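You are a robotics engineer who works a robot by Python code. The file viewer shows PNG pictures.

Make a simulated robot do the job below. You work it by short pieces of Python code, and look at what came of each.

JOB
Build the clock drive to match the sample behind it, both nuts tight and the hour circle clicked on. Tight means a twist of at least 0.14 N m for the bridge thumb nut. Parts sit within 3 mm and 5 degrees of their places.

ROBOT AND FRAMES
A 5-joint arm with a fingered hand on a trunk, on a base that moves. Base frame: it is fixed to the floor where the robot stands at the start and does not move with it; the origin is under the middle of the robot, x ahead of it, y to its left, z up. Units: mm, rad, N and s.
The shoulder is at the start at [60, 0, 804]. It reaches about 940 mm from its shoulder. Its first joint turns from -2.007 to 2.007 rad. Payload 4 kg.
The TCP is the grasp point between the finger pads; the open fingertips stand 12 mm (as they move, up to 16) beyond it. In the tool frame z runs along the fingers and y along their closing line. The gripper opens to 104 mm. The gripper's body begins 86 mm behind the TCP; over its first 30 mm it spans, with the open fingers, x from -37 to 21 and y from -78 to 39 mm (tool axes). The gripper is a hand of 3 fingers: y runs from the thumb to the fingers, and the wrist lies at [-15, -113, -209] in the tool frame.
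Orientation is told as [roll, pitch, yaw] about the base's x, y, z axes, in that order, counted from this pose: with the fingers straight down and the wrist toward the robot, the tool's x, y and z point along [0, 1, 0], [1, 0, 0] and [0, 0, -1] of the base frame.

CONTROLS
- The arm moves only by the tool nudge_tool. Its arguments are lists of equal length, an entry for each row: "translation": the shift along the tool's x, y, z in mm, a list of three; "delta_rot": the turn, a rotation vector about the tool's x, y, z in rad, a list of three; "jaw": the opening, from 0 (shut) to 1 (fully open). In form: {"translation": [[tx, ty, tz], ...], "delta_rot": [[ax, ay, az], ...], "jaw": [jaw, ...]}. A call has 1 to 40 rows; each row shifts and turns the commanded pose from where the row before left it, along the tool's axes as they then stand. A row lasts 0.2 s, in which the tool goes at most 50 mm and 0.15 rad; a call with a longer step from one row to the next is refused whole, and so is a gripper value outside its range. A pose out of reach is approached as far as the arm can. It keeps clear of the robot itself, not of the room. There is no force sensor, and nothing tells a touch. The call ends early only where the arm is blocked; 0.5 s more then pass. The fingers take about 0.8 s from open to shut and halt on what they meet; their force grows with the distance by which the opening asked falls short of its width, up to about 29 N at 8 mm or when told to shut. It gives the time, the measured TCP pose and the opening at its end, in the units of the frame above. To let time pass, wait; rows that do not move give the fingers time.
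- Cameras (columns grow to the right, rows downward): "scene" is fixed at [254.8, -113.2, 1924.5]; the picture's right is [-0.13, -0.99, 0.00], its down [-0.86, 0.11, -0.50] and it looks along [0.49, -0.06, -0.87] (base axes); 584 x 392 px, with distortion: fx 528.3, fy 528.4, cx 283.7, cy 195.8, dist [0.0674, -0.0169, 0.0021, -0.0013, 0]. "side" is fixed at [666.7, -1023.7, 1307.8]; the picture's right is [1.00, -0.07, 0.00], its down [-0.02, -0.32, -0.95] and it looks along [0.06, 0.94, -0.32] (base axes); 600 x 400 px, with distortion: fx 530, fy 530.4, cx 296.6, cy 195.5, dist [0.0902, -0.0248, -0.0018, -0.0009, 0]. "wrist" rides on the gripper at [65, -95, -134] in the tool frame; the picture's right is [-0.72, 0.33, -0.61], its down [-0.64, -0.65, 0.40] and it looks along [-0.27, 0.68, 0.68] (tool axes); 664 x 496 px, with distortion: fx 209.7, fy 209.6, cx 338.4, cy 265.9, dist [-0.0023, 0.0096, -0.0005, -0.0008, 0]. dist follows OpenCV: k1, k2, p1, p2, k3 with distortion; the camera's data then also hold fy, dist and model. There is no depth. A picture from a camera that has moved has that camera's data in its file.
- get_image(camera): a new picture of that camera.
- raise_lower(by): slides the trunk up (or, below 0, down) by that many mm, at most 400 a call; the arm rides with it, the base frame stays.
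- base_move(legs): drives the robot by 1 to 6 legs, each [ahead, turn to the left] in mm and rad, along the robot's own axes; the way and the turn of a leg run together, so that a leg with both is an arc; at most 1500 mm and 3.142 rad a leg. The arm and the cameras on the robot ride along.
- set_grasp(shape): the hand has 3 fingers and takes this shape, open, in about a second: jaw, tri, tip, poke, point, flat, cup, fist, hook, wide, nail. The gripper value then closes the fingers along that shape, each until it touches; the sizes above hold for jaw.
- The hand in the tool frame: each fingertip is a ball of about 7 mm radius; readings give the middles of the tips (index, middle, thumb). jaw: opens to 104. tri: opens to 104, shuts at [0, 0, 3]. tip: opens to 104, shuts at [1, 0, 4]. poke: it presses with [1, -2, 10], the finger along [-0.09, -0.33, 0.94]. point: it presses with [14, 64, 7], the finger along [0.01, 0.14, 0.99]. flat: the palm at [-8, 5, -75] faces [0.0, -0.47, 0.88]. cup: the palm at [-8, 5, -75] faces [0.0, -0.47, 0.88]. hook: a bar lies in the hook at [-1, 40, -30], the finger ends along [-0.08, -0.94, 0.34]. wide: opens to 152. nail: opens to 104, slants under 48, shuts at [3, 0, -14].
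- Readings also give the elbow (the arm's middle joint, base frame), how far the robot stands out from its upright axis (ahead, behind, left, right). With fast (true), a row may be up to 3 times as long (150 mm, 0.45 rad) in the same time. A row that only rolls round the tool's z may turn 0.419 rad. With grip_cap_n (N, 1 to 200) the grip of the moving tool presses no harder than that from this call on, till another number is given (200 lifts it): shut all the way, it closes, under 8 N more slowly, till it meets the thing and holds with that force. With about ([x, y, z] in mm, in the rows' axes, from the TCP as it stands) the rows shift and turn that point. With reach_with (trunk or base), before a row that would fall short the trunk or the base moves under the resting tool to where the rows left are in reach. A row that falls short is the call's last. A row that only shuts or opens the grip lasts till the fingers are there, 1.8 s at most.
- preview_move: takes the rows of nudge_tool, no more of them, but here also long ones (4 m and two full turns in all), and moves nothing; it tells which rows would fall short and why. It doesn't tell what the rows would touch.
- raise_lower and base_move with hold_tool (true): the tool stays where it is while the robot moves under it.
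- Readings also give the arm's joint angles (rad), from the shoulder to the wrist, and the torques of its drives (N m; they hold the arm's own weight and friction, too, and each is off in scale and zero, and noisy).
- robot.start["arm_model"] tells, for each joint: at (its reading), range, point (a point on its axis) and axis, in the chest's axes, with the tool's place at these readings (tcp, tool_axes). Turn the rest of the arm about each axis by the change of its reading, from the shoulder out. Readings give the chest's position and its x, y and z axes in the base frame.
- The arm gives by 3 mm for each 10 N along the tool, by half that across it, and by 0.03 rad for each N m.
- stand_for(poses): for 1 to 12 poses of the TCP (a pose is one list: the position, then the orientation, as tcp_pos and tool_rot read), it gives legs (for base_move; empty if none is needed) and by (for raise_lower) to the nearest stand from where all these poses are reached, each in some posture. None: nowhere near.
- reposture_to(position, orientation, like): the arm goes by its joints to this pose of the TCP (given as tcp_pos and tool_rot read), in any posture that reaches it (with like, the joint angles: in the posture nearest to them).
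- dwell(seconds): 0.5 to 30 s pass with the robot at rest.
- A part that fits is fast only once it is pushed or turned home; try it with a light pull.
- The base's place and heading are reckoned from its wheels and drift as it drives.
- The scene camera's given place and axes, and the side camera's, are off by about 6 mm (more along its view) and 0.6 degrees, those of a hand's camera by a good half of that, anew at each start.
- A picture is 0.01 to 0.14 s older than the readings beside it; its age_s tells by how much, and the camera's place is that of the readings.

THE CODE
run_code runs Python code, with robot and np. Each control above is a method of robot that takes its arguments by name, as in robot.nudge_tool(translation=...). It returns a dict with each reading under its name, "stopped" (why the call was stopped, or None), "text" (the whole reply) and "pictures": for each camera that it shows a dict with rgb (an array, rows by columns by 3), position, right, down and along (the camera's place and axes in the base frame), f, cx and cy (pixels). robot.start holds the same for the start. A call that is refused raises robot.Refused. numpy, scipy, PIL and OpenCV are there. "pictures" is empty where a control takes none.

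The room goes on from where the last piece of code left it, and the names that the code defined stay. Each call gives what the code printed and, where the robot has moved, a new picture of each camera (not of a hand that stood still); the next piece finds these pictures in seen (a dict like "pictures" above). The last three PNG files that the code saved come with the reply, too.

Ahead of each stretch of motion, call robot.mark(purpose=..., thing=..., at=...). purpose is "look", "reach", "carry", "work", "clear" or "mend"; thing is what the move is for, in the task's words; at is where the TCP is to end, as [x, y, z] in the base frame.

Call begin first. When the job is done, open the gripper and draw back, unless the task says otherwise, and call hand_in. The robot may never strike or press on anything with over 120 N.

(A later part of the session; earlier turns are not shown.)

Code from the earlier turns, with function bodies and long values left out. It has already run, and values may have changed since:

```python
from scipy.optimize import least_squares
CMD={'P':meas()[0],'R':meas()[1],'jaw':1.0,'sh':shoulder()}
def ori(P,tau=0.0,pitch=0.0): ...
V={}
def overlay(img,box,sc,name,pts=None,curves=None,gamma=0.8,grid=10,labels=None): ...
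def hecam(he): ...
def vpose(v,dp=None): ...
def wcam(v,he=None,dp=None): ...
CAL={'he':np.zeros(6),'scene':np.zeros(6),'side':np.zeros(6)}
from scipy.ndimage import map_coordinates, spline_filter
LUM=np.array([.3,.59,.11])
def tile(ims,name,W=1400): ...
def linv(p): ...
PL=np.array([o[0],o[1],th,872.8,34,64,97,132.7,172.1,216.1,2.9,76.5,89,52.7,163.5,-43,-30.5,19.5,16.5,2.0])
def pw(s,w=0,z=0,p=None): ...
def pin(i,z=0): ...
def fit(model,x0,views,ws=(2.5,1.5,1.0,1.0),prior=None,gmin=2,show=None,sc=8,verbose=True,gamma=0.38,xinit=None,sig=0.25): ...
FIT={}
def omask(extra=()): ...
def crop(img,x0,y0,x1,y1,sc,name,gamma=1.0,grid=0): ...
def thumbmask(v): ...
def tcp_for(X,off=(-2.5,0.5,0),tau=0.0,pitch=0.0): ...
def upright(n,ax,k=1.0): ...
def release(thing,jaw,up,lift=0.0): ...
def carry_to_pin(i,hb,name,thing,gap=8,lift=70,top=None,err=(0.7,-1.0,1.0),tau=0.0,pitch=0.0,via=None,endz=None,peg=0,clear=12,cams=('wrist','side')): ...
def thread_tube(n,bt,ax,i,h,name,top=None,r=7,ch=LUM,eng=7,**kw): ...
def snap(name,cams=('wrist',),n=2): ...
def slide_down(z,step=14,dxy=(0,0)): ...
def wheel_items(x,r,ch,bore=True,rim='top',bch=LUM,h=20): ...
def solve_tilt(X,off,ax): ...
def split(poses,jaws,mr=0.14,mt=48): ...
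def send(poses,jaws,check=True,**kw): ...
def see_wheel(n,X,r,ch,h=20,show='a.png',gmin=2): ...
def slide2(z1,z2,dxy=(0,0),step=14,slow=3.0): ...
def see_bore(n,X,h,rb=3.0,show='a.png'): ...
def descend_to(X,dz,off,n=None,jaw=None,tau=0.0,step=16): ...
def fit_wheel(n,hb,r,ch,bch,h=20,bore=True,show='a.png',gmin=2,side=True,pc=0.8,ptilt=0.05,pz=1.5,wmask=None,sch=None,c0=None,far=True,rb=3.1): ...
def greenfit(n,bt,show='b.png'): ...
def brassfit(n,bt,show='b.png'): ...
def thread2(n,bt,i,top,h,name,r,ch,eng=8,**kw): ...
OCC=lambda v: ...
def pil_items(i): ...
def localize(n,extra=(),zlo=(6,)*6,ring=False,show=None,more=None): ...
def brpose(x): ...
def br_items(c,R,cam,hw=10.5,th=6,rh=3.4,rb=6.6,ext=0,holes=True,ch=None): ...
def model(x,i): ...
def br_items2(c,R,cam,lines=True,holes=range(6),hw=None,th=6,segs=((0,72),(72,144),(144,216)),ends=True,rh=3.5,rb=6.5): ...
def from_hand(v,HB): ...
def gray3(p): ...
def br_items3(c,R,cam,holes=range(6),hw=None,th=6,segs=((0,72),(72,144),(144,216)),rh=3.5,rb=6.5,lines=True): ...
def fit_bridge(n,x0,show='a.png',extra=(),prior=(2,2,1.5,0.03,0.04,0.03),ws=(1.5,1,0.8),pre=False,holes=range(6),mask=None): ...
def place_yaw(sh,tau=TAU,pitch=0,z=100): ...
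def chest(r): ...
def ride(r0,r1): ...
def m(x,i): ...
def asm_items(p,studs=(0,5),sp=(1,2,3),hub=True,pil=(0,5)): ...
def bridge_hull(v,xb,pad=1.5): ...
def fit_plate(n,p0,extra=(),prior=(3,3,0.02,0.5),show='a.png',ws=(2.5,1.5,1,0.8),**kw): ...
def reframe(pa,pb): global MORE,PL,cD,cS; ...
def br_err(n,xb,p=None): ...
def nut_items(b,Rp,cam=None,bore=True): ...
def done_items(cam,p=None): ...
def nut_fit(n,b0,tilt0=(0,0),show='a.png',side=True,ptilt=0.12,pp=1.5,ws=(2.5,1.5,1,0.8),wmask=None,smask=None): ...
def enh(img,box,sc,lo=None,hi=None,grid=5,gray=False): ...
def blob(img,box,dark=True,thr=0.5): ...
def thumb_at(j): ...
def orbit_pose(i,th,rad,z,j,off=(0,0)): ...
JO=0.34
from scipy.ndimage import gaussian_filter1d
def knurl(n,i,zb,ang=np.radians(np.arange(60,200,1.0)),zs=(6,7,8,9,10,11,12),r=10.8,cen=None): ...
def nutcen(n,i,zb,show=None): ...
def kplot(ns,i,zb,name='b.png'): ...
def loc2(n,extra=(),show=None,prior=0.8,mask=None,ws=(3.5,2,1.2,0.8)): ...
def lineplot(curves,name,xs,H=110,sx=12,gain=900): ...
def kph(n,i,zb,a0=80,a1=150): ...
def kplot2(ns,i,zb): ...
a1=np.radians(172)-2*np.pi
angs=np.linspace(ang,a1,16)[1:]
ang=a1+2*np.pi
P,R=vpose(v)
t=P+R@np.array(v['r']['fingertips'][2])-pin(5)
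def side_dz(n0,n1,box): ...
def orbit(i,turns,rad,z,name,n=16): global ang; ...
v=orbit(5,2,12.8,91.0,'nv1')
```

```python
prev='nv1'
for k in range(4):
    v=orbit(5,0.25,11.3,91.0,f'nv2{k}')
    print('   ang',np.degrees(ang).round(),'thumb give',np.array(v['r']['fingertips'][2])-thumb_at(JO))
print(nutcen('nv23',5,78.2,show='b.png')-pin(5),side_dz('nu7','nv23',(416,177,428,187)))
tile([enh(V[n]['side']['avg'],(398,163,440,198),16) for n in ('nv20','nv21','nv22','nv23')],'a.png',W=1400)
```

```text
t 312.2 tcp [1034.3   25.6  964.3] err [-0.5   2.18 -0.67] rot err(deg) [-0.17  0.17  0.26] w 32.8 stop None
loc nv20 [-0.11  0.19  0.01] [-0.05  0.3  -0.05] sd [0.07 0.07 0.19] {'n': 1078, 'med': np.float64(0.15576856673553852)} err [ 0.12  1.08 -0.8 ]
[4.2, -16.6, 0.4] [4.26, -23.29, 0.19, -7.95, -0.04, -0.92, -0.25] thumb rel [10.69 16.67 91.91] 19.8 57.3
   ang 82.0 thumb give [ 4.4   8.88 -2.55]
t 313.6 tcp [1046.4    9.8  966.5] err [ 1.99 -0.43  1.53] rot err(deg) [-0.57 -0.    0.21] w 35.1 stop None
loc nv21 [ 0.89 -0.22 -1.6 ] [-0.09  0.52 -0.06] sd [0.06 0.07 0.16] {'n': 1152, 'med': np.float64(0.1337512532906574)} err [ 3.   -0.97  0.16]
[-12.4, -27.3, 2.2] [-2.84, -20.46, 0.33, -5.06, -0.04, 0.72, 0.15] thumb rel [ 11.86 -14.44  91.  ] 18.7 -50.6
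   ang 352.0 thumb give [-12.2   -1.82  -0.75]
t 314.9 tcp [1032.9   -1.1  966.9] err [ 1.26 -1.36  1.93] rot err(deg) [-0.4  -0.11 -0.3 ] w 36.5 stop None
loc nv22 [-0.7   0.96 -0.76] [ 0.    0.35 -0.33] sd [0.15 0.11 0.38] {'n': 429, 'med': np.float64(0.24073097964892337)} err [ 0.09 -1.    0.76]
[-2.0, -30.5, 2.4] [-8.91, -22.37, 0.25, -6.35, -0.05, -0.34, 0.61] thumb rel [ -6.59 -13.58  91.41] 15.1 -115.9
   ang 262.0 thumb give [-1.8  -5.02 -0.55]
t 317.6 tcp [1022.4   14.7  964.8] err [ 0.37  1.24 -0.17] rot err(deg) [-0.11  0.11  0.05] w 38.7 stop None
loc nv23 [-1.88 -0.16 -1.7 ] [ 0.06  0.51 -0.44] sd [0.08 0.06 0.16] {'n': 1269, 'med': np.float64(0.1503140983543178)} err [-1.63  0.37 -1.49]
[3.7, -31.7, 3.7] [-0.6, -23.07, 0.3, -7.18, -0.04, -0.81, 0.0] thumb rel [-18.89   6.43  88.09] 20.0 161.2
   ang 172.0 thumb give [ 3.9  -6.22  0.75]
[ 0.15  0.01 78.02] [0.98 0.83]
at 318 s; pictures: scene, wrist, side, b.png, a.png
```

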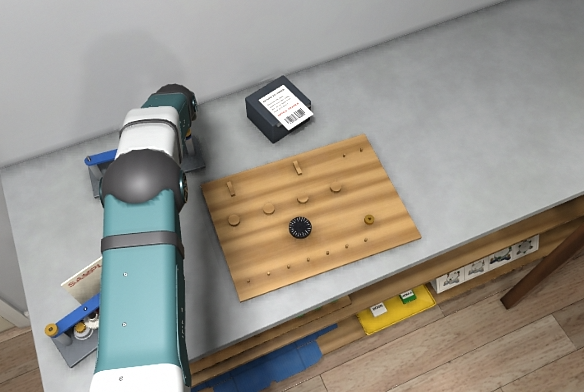

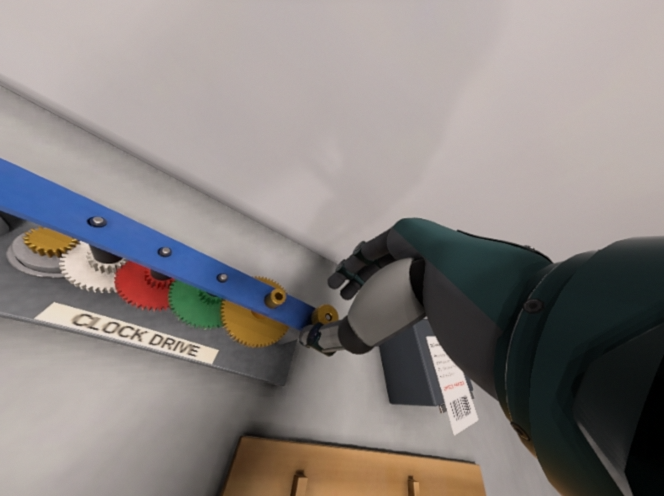

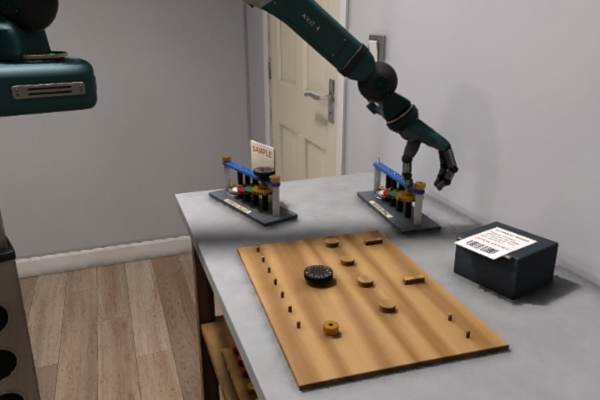

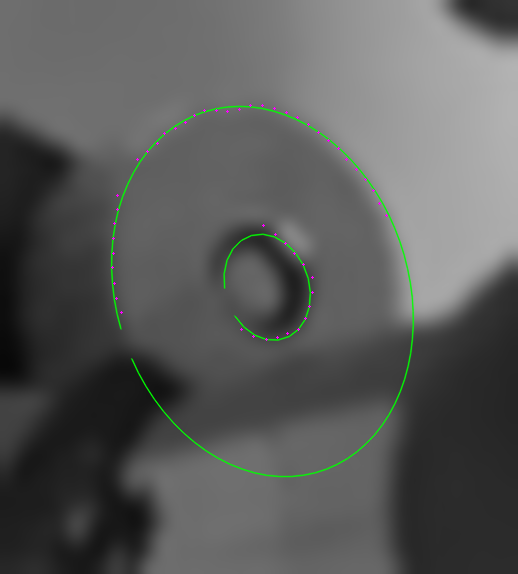

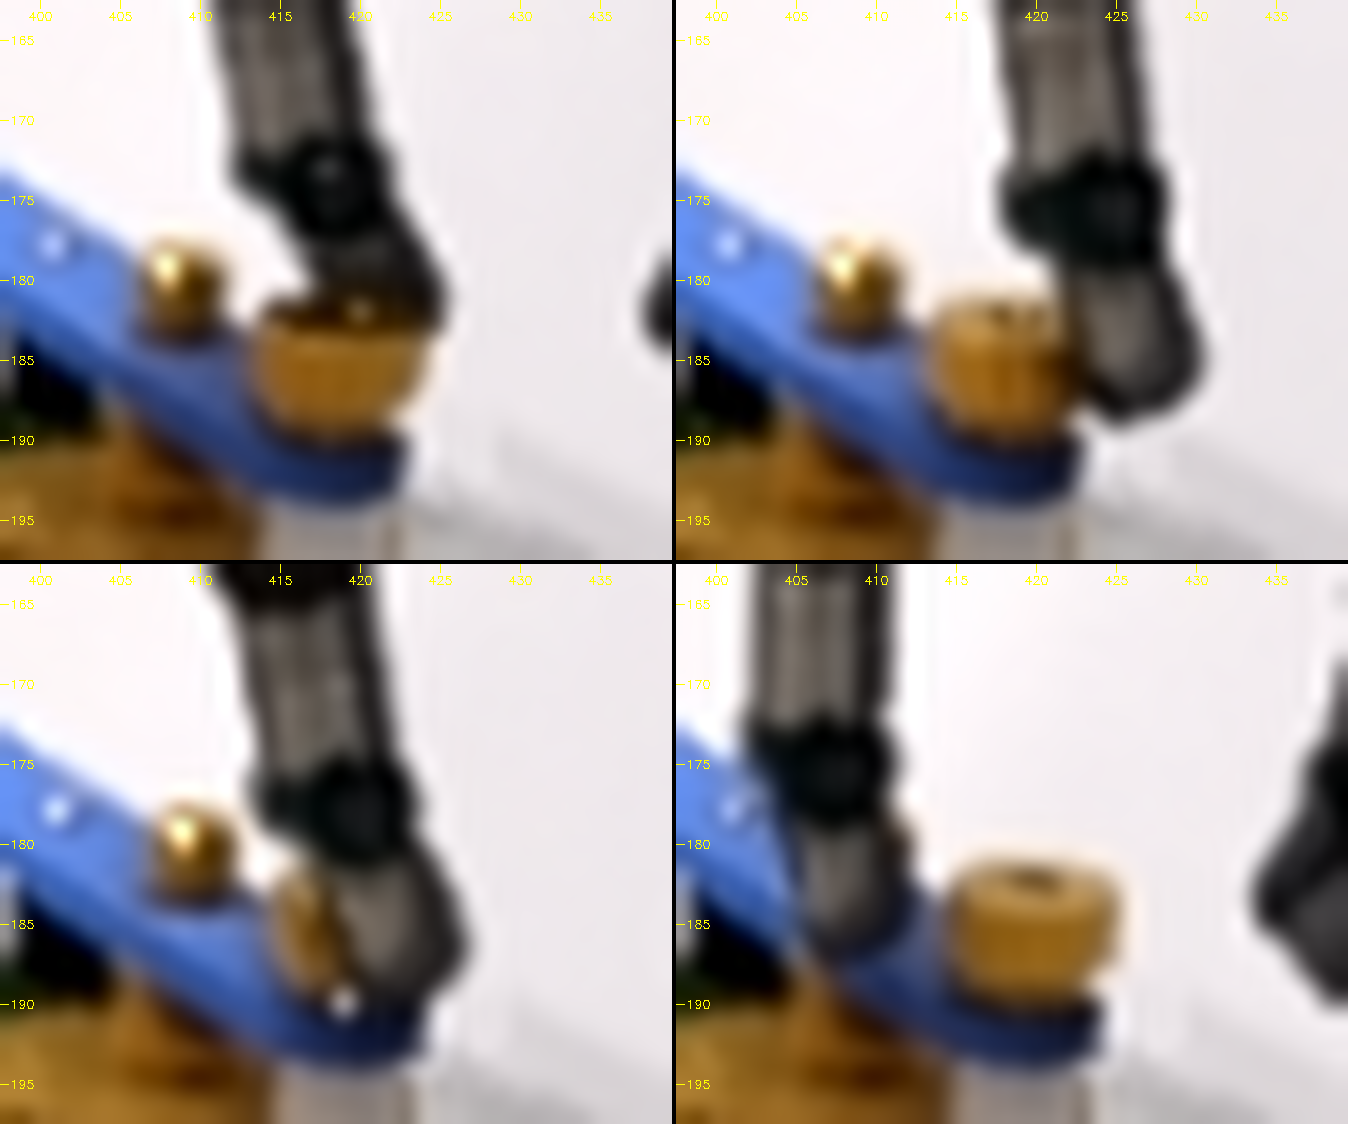

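```python
r=robot.get_image(camera='wrist'); print({k:r[k] for k in r if k not in('pictures','text')}); print(r['text'])
v=snap('nv3',('wrist','side','scene'),n=16)
def plate_shift(n0,n1,cam,boxes):
    A=linv(V[n0][cam])@LUM; B=linv(V[n1][cam])@LUM; out=[]
    for x0,y0,x1,y1 in boxes:
        yy,xx=np.mgrid[y0:y1,x0:x1].astype(float)
        s=least_squares(lambda p:(map_coordinates(B,[yy+p[1],xx+p[0]],order=3)*p[2]+p[3]-A[y0:y1,x0:x1]).ravel(),[0,0,1,0],loss='soft_l1',f_scale=5); out.append(s.x[:2].round(2).tolist())
    return out
bx=[(354,186,372,200),(368,196,394,220),(396,222,410,236),(428,218,443,233),(410,196,424,226),(370,166,384,186)]
for n in ('nu7','nv0','nv1','nv20','nv21','nv22','nv23','nv3'): print(n,plate_shift('nu6',n,'side',bx))
def fit_plate2(n,p0=None,show=None,extra=(),prior=(3,3,0.03,0.5),dp=None):
    v=V[n]; p0=PL if p0 is None else p0; v['dp']=np.r_[0.6,0.2,-0.7,np.radians([-0.08,0.38,-0.05])] if dp is None else dp; cam=wcam(v); mk=lambda x:np.r_[x,PL[4:]]
    x,sd=fit(lambda x,i:done_items(cam,mk(x)),p0[:4],[(cam,gray3(v['wrist']),omask(extra))],ws=(4,2.5,1.5,1,0.8),prior=list(prior),gmin=1.5,verbose=False,show=show,sc=4)
    p=mk(x); print(n,'plate yaw',np.degrees(x[2]).round(2),'z',x[3].round(2),'pin0 moved',(pw(0,0,0,p)-pin(0))[:2],'pin5 moved',(pw(216,0,0,p)-pin(5))[:2],FIT); return p
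for n in ('nv1','nv20','nv21','nv3'): p=fit_plate2(n,show='a.png')
```

```text
{'stopped': None, 'taken': ''}
taken
nu7 [[-0.0, -0.0], [-0.0, -0.0], [-0.03, 0.03], [-0.03, -0.11], [0.0, -0.01], [0.0, -0.0]]
nv0 [[0.0, -0.0], [0.0, 0.0], [-0.01, 0.07], [0.16, 0.04], [0.01, -0.02], [0.01, -0.0]]
nv1 [[0.0, -0.0], [0.01, 0.01], [-0.01, 0.07], [0.17, 0.06], [0.0, -0.02], [0.01, -0.01]]
nv20 [[-0.01, -0.0], [-0.01, -0.01], [0.1, -0.37], [-0.05, -0.26], [0.04, -0.05], [0.02, -0.0]]
nv21 [[-0.01, -0.01], [0.01, 0.01], [-0.23, 0.05], [-0.3, -0.06], [0.01, -0.02], [0.03, 0.0]]
nv22 [[0.03, 0.08], [0.63, 0.12], [0.78, -0.04], [0.76, -0.23], [0.79, 0.05], [0.15, -0.07]]
nv23 [[0.03, 0.08], [0.59, 0.08], [0.89, 0.05], [1.09, -0.11], [0.78, 0.03], [0.13, -0.07]]
nv3 [[0.03, 0.08], [0.59, 0.08], [0.88, 0.04], [1.1, -0.1], [0.78, 0.04], [0.13, -0.07]]
nv1 plate yaw 10.39 z 871.9 pin0 moved [-0.07 -0.32] pin5 moved [-0.34 -0.38] {'n': 1267, 'med': np.float64(0.13567749275313282)}
nv20 plate yaw 10.46 z 871.53 pin0 moved [ 0.63 -0.07] pin5 moved [ 0.61 -0.08] {'n': 1076, 'med': np.float64(0.15848220520571998)}
nv21 plate yaw 10.48 z 872.16 pin0 moved [-0.1   0.37] pin5 moved [-0.06  0.38] {'n': 1147, 'med': np.float64(0.15966364985446246)}
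nv3 plate yaw 10.97 z 872.37 pin0 moved [ 1.01 -0.19] pin5 moved [2.88 0.17] {'n': 1263, 'med': np.float64(0.15616330551476984)}
at 318 s; pictures: a.png
```

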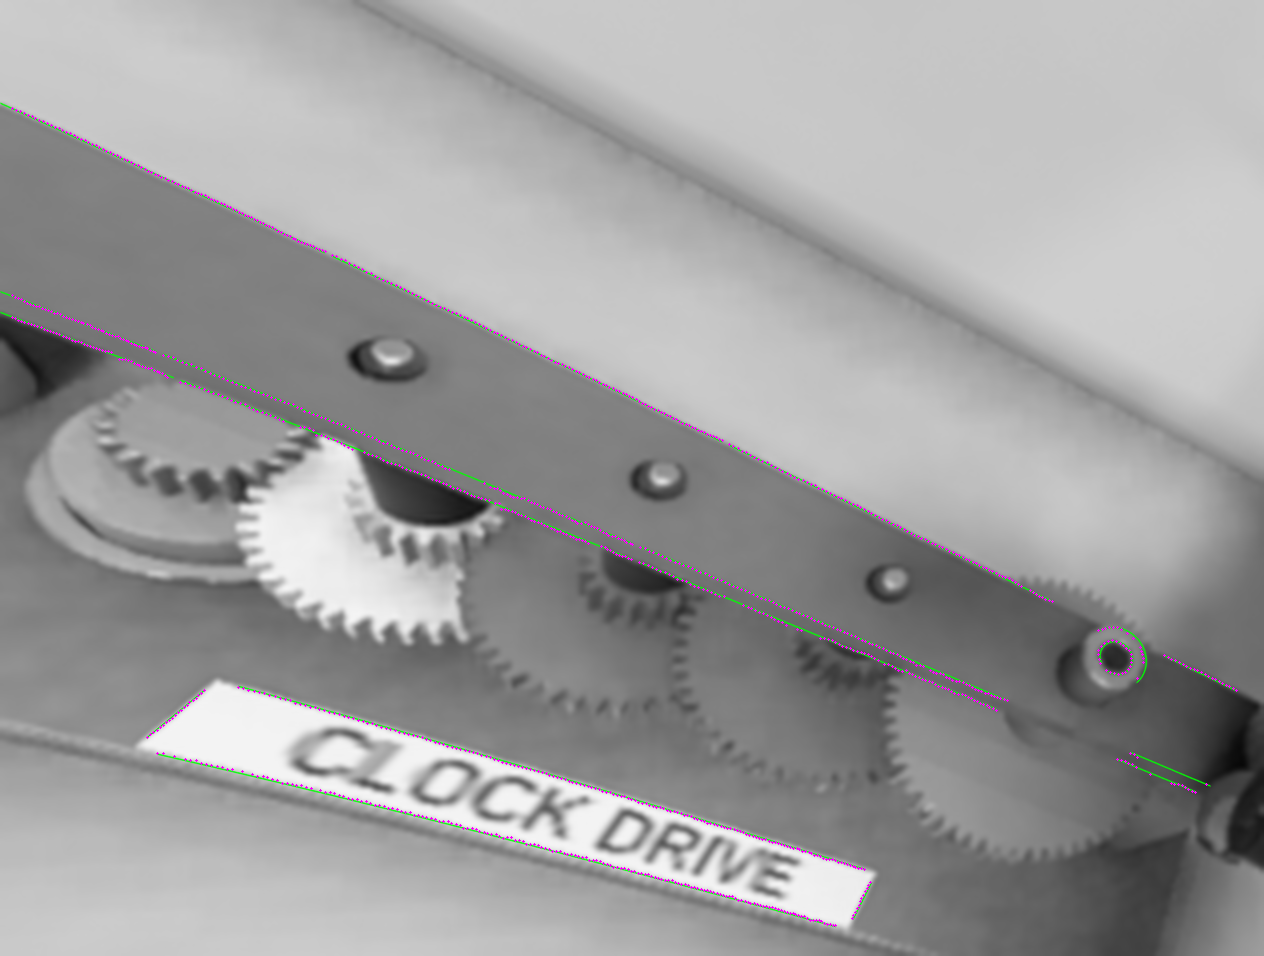

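```python
PL=PL.copy(); PL[0]+=0.4; PL[2]+=np.radians(0.47); print(pin(0),pin(5))
hc=hecam(CAL['he']); ims=[]
for n in ('nu7','nv1','nv23','nv3'):
    ims.append(overlay(V[n]['wrist']['avg'],(290,270,380,360),7,None,[hc.proj(thumb_at(JO)),hc.proj(V[n]['r']['fingertips'][2])],None,0.6,10,['nom','read']))
tile(ims,'a.png',W=1300)
tile([crop(V[n]['side']['avg'],392,125,455,200,6,None,0.6,10) for n in ('nu7','nv23','nv3')],'b.png')
print(V['nv23']['r']['text'])
```

```text
[968.91 224.88 871.92] [1009.9    12.81  871.92]
time_s: 317.6
tcp_pos: [1022.4, 14.7, 964.8]
tool_rot: [0.002, -0.002, -0.036]
gripper_width: 38.7
shape: jaw
fingertips: [[6.0, 25.3, 3.6], [-11.3, 25.3, 4.0], [3.7, -31.7, 3.7]]
joint angles: [0.592, 1.299, 0.0, 0.972, 0.0, 0.223, 0.002]
joint torques: [-0.6, -23.07, 0.3, -7.18, -0.04, -0.81, 0.0]
elbow: [609.8, 12.8, 1373.5]
joints allow a turn about the tool's z of: [0.0, 0.0]
trunk travel left (down, up): [-831.0, 159.0]
robot x, y, heading: [223.1, -3.4, 0.556]
stands out: [738.0, 286.0, 326.0, 455.0]
chest position: [225.0, -8.1, 1318.4]
chest axes: [[0.8491, 0.5282, 0.0002], [-0.5282, 0.8491, 0.0004], [0.0, -0.0004, 1.0]]
at 318 s; pictures: a.png, b.png
```

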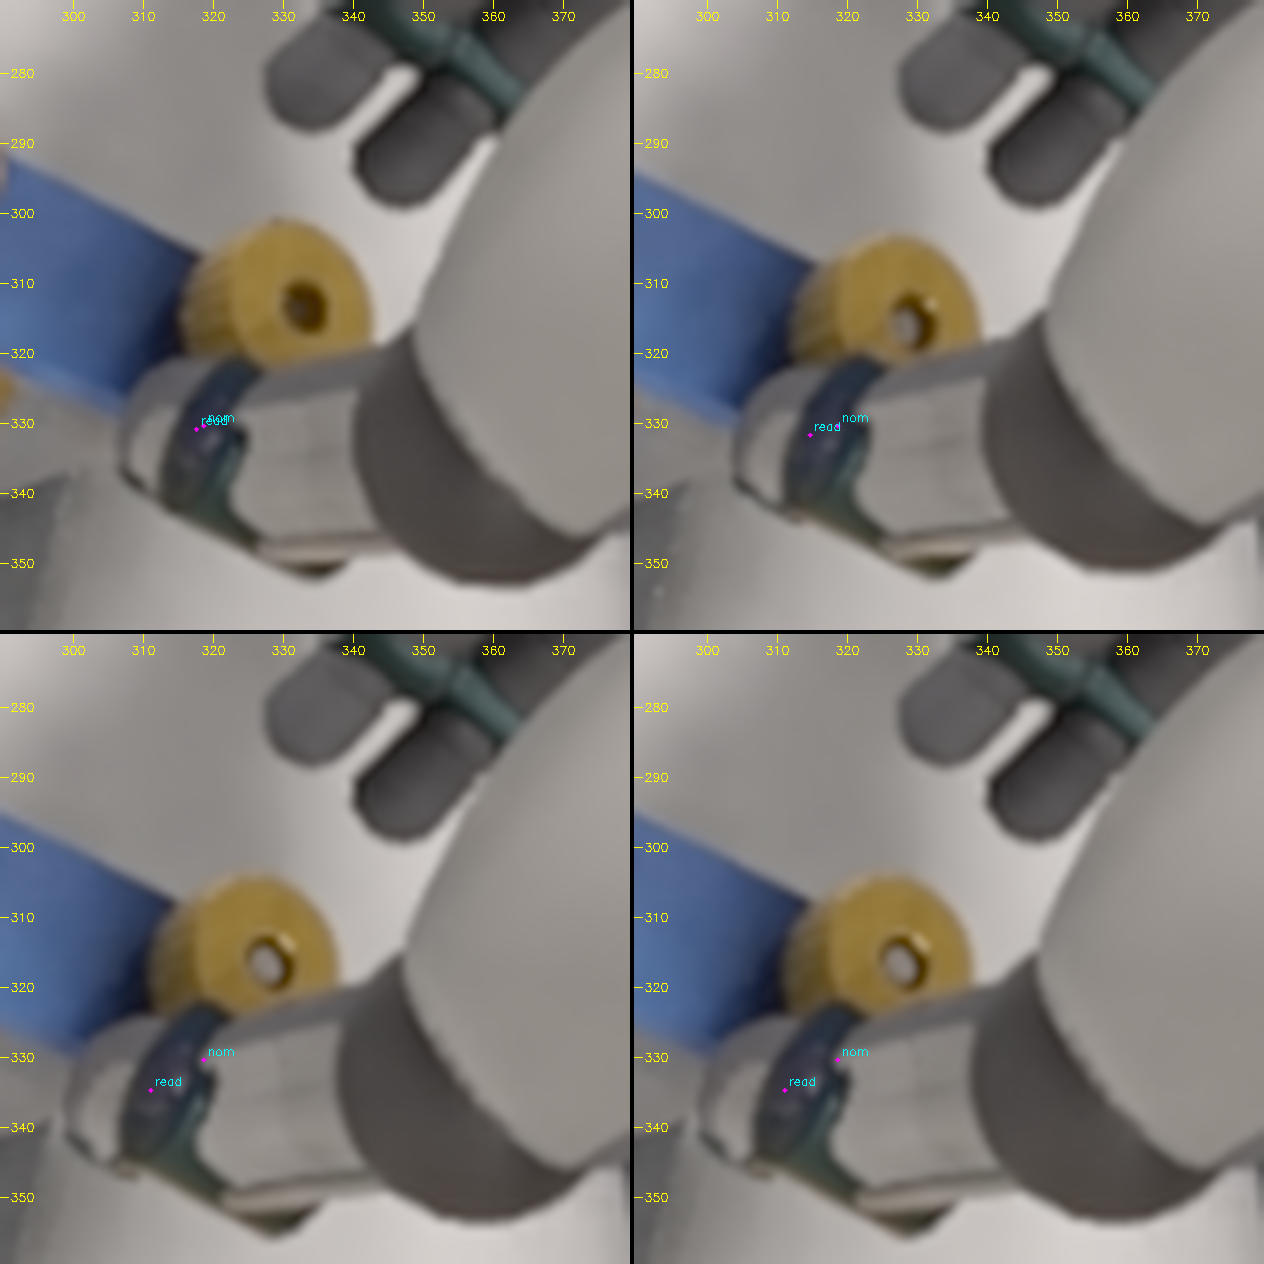

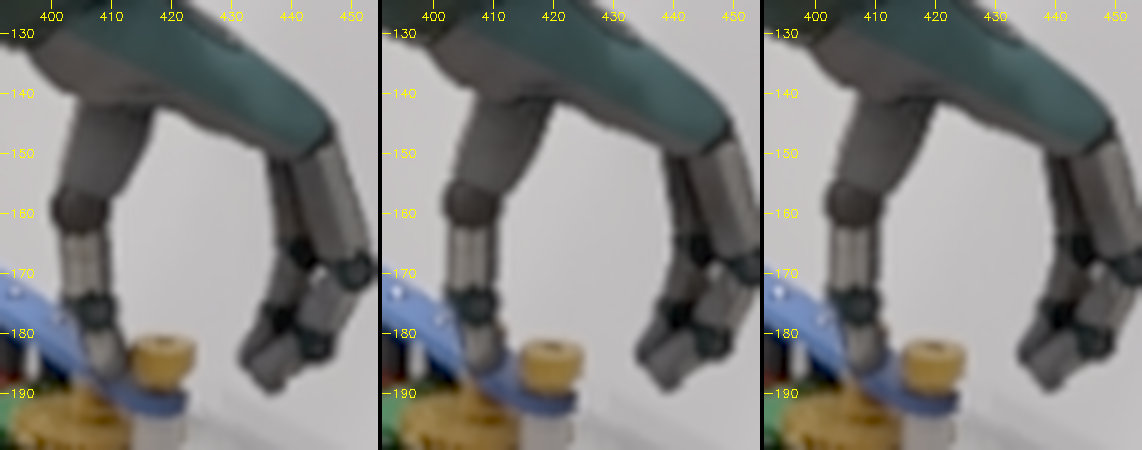

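```python
def roll(i,turns,rad,z,name,n=16,lead=(),out=(15.5,19.5),zamp=1.2,look=True):
    global ang
    N=int(round(n*turns)); angs=ang-np.arange(1,N+1)*2*np.pi/n; rr=np.full(N,float(rad))
    rr[:len(lead)]=lead
    if len(out): rr[-len(out):]=out
    rr=rr+1.2*np.maximum(0,np.cos(angs+np.pi/2))**2
    send([orbit_pose(i,a,r_,z+zamp*np.cos(a-np.radians(160)),JO,(0.4,0)) for a,r_ in zip(angs,rr)],[JO]*N,quiet=True); ang=angs[-1]%(2*np.pi)
    if not look: return
    v=snap(name,('wrist','side'),n=16); loc2(name); P,R=vpose(v); t=P+R@np.array(v['r']['fingertips'][2])-pin(i)
    print(v['r']['time_s'],'give',np.array(v['r']['fingertips'][2])-thumb_at(JO),v['r']['joint torques'],'thumb rel',t,np.linalg.norm(t[:2]).round(1),np.degrees(np.arctan2(t[1],t[0])).round(1)); return v
v=roll(5,2.0625,12.6,89.2,'nv4')
print(nutcen('nv4',5,77.2,show='b.png')-pin(5),side_dz('nv3','nv4',(417,177,429,187)),plate_shift('nv3','nv4','side',bx))
tile([enh(V[n]['side']['avg'],(406,167,432,196),18) for n in ('nu7','nv3','nv4')],'a.png',W=1500)
```

```text
loc nv4 [ 1.09  0.64 -1.23] [-0.03  0.42 -0.15] sd [0.08 0.08 0.15] {'n': 1271, 'med': np.float64(0.11890811706640983)} err [ 0.69 -0.32 -1.45]
324.6 give [ 3.2   2.38 -0.35] [0.07, -23.53, 0.4, -7.55, -0.02, -0.83, 0.06] thumb rel [-13.65  12.92  88.42] 18.8 136.6
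[ 0.18  0.27 76.9 ] [0.07 0.54] [[0.0, 0.0], [0.0, 0.0], [0.16, -0.37], [-0.2, -0.09], [0.01, -0.02], [-0.01, -0.0]]
at 325 s; pictures: scene, wrist, side, b.png, a.png
```

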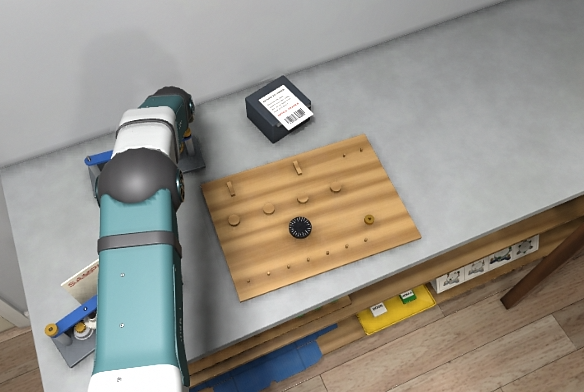

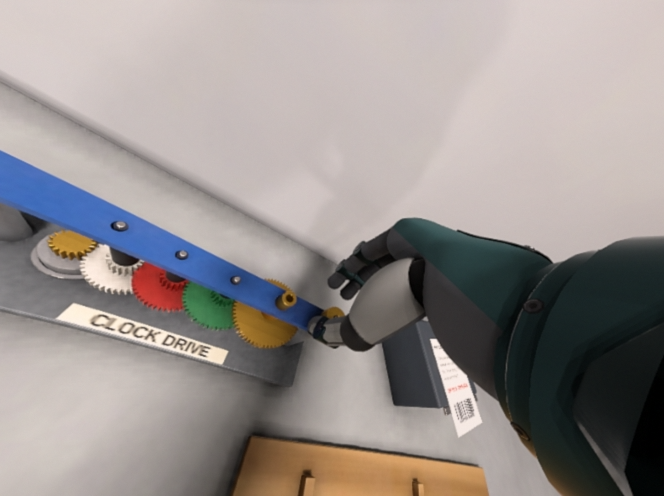

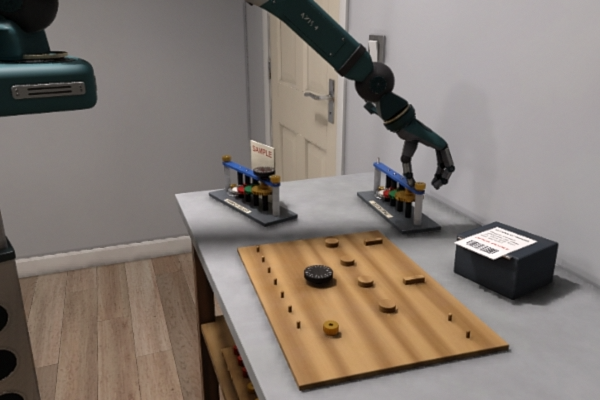

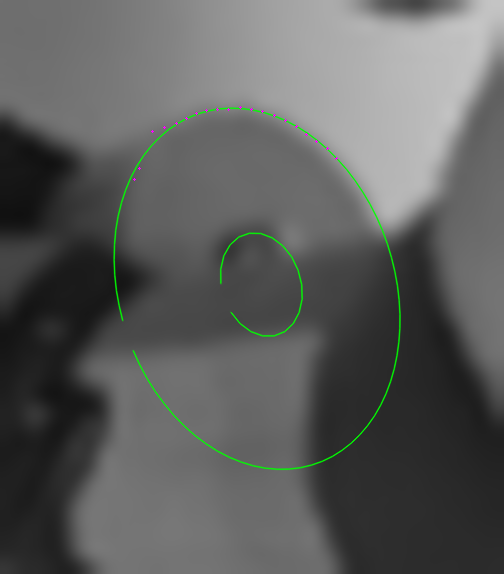

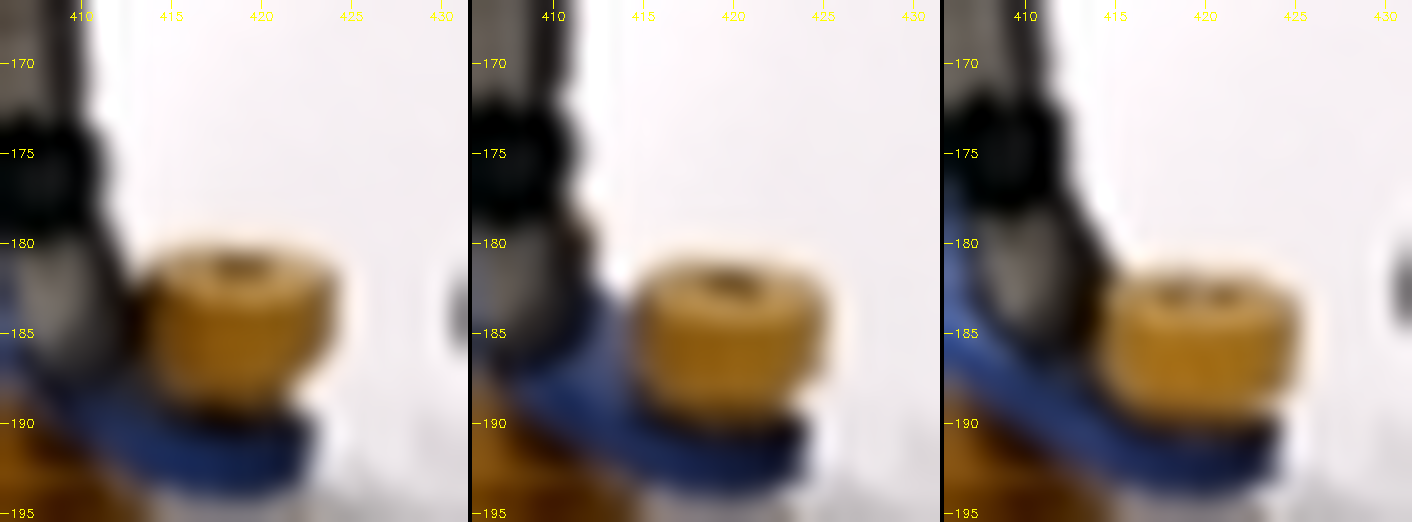

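```python
v=roll(5,31/16,12.6,88.8,'nv5',lead=(15,))
print(nutcen('nv5',5,76.3,show='b.png')-pin(5),side_dz('nv3','nv5',(417,177,429,187)),side_dz('nv4','nv5',(417,177,429,187)),plate_shift('nv3','nv5','side',bx))
tile([enh(V[n]['side']['avg'],(406,167,432,196),18) for n in ('nv3','nv4','nv5')],'a.png',W=1500)
```

```text
loc nv5 [ 0.82  0.99 -0.58] [-0.03  0.42 -0.11] sd [0.08 0.08 0.15] {'n': 1267, 'med': np.float64(0.11865795313414679)} err [ 0.34 -0.07 -0.62]
331.4 give [2.5  1.48 0.25] [0.38, -22.44, 0.34, -7.58, -0.06, -0.71, 0.07] thumb rel [-17.41   5.3   88.32] 18.2 163.1
[ 0.28  0.07 75.9 ] [0.07 0.88] [0.01 0.35] [[0.0, 0.0], [0.0, 0.0], [0.11, 0.02], [-0.0, 0.06], [0.02, 0.01], [-0.01, 0.02]]
at 331 s; pictures: scene, wrist, side, b.png, a.png
```

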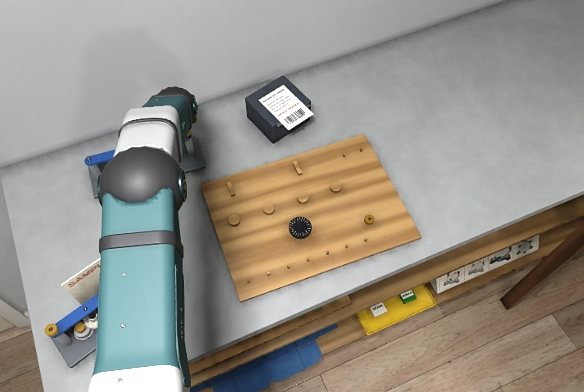

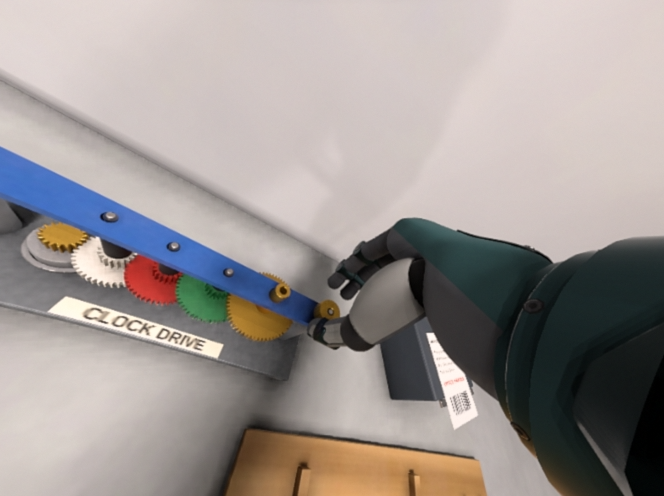

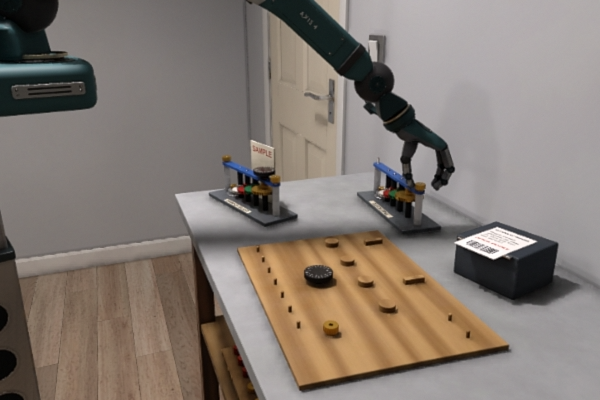

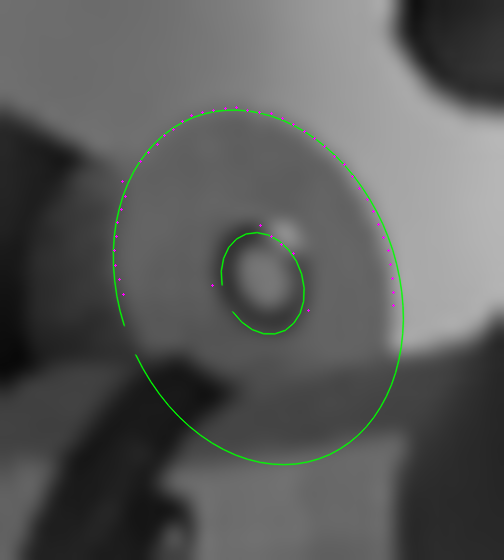

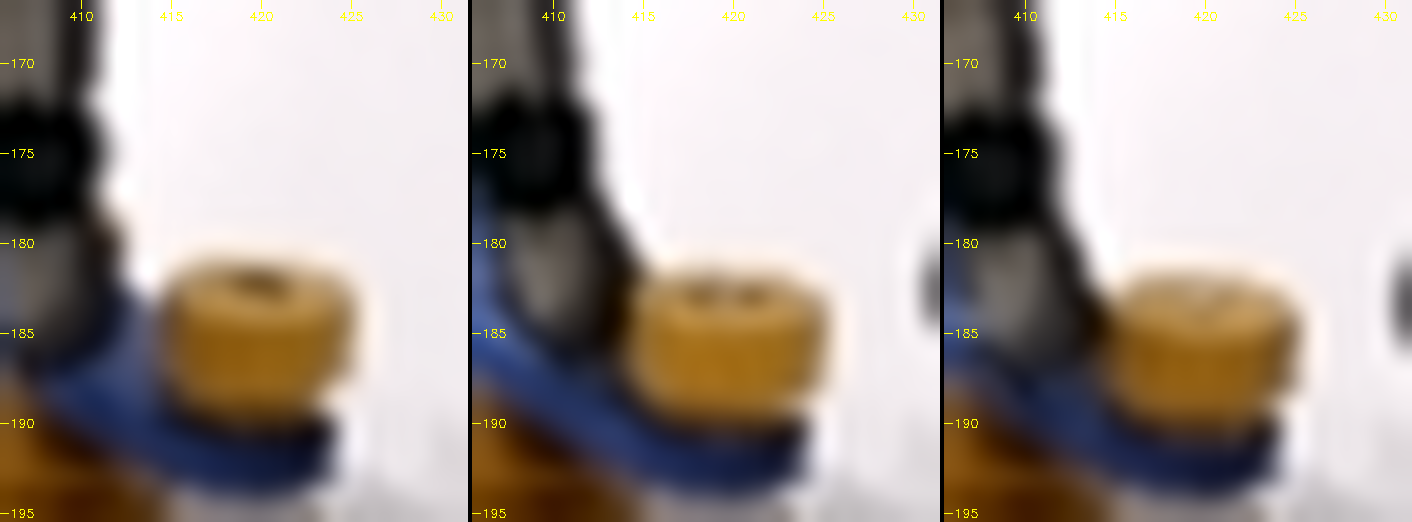

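```python
v=roll(5,1.0,12.6,88.6,'nv6',lead=(15,))
print(nutcen('nv6',5,76.0)-pin(5),side_dz('nv3','nv6',(417,177,429,187)),side_dz('nv5','nv6',(417,177,429,187)),plate_shift('nv3','nv6','side',bx))
kplot2(['nv3','nv5','nv6'],5,76.5)
tile([enh(V[n]['side']['avg'],(406,167,432,196),18) for n in ('nv4','nv5','nv6')]+[enh(V[n]['wrist']['avg'],(305,295,345,328),16,hi=150) for n in ('nv5','nv6')],'a.png',W=1500)
```

```text
loc nv6 [-0.08  0.32 -0.87] [-0.07  0.44 -0.12] sd [0.08 0.07 0.15] {'n': 1253, 'med': np.float64(0.12476503043074359)} err [-0.08  0.05 -0.46]
335.1 give [ 0.   -0.22  0.05] [0.02, -22.59, 0.25, -7.49, -0.08, -0.65, 0.06] thumb rel [-19.62   2.88  88.44] 19.8 171.6
[ 0.23  0.07 75.98] [0.04 0.94] [-0.03  0.05] [[-0.0, 0.0], [0.0, 0.0], [0.12, -0.02], [-0.01, 0.07], [0.0, 0.01], [0.0, 0.02]]
at 335 s; pictures: scene, wrist, side, b.png, a.png
```

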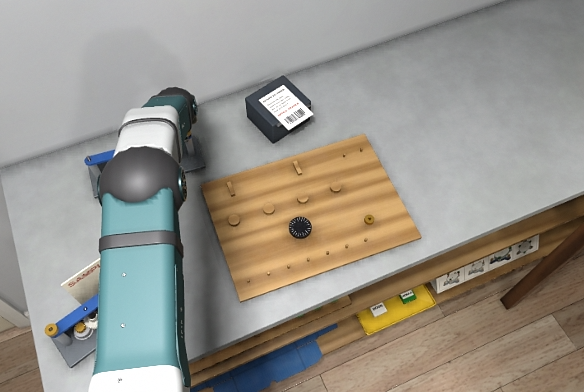

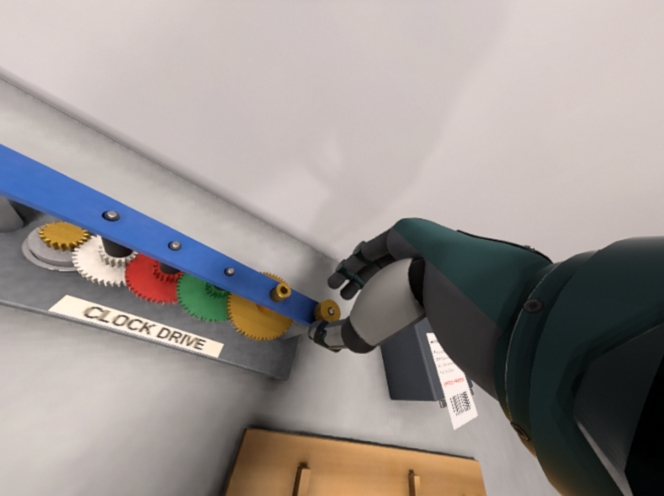

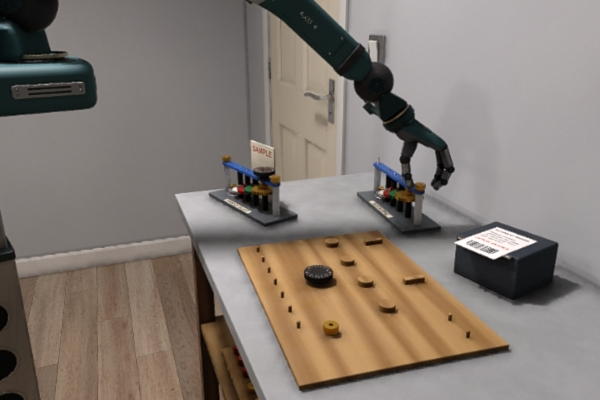

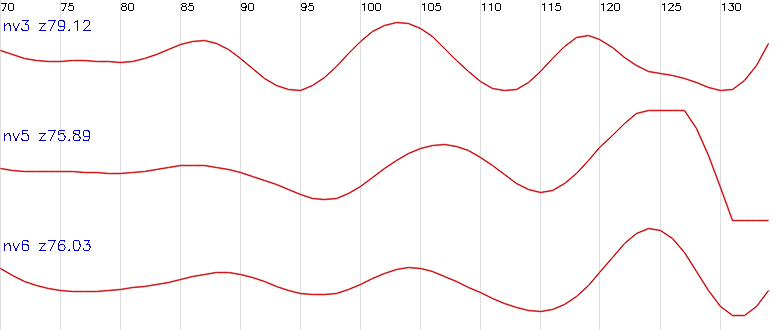

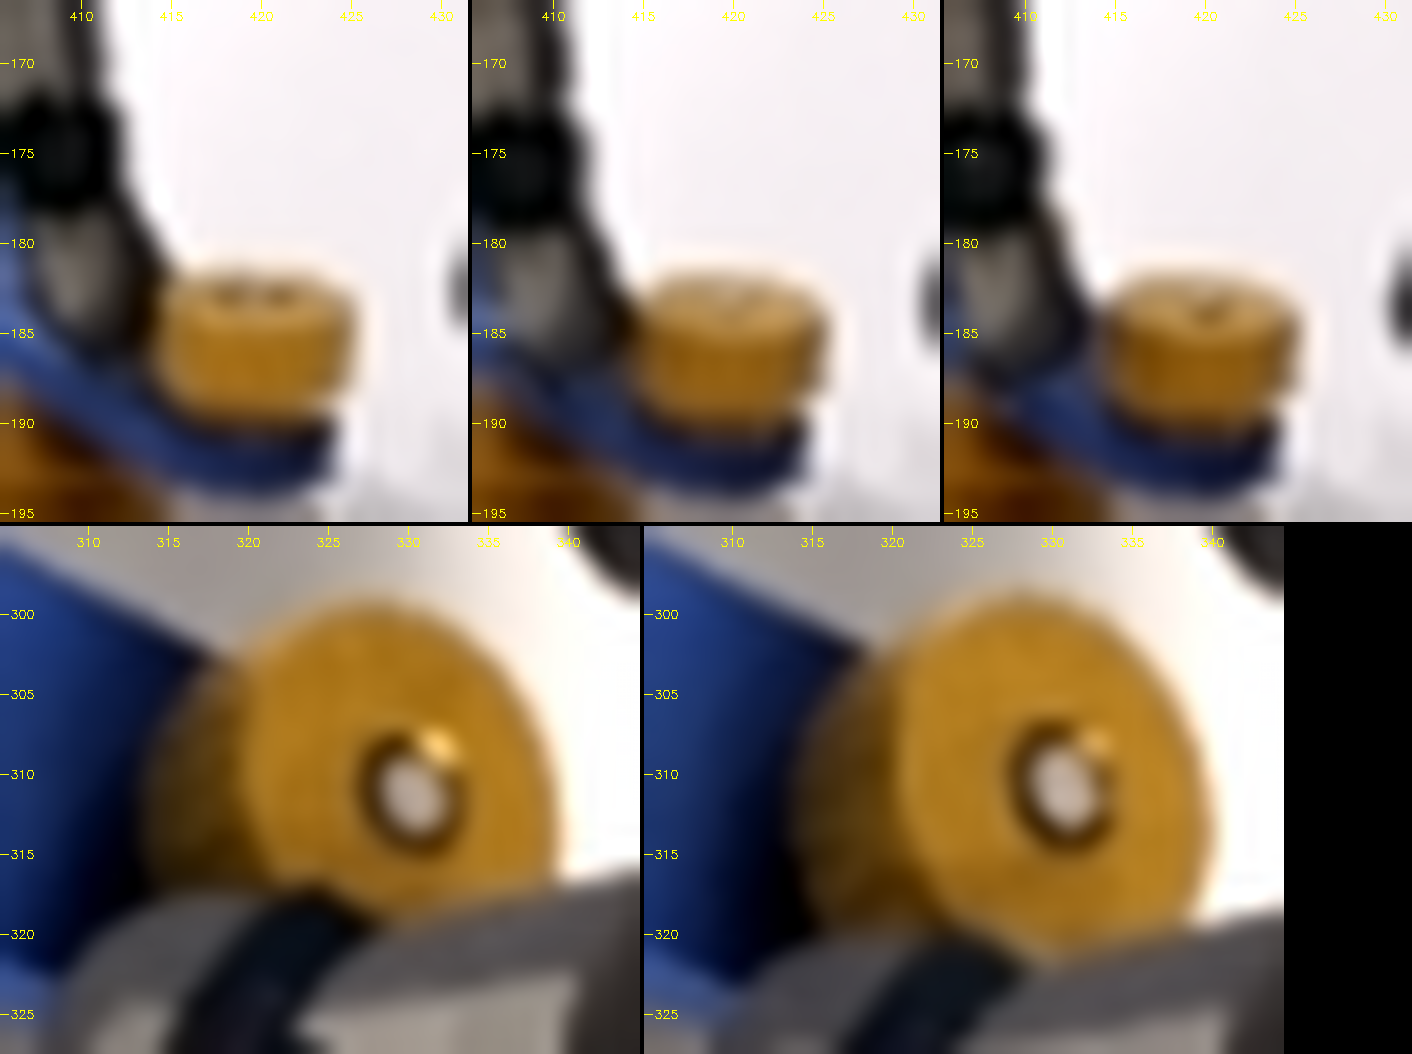

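```python
NC=np.array([-2.8,0.3,3.6]); EO2=np.array([0.2,0.0,-0.3])
def tw_pose(i,tau,z,eo=None):
    P=tcp_for(pin(i,z)-(EO2 if eo is None else eo),NC,tau); return P,ori(P,tau)
def tw_report(name,i,n=12):
    v=snap(name,('wrist','side'),n=n); loc2(name); P,R=vpose(v); tips=np.array([P+R@np.array(t)-pin(i) for t in v['r']['fingertips']])
    print(' t',v['r']['time_s'],'yaw %.1f'%np.degrees(np.arctan2(R[1,1],R[0,1])),'tips tool',v['r']['fingertips'],'\n  r',np.hypot(tips[:,0],tips[:,1]).round(1),'ang',np.degrees(np.arctan2(tips[:,1],tips[:,0])).round(0),'z',tips[:,2].round(1),'centre',P+R@NC-pin(i),'\n  torques',v['r']['joint torques']); return v
taus=np.radians([-2,-6.5,-11.5,-15])
P0=CMD['P'].copy(); poses=[]
for k,t in enumerate(taus):
    P,R=tw_pose(5,t,86.3); Pz,_=tw_pose(5,0,86.3); u=min(1,(k+1)/3); poses.append((P+(1-u)*(P0-Pz),R))
send(poses,[0.34,0.34,0.32,0.30]); CMD['tau']=taus[-1]
v=tw_report('tw0',5)
tile([enh(v['wrist']['avg'],(300,275,365,340),10,hi=170),enh(v['side']['avg'],(398,163,445,200),16)],'a.png',W=1500)
```

```text
t 336.7 tcp [1007.6   16.4  961.1] err [-0.67  0.23 -0.17] rot err(deg) [-0.22 -0.01  0.06] w 32.2 stop None
loc tw0 [ 0.04 -0.02 -0.65] [-0.07  0.39 -0.09] sd [0.1  0.06 0.12] {'n': 1205, 'med': np.float64(0.09170991643519119)} err [-1.12  0.28 -0.74]
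 t 336.7 yaw 18.2 tips tool [[6.0, 22.9, 4.1], [-10.9, 22.6, 4.0], [-0.4, -23.2, 2.3]] 
  r [23.2 22.3 24.9] ang [  41.   -1. -169.] z [83.  87.5 86.6] centre [-1.34  0.27 85.86] 
  torques [0.27, -22.37, 0.23, -7.35, -0.08, -0.68, 0.08]
at 337 s; pictures: scene, wrist, side, a.png
```

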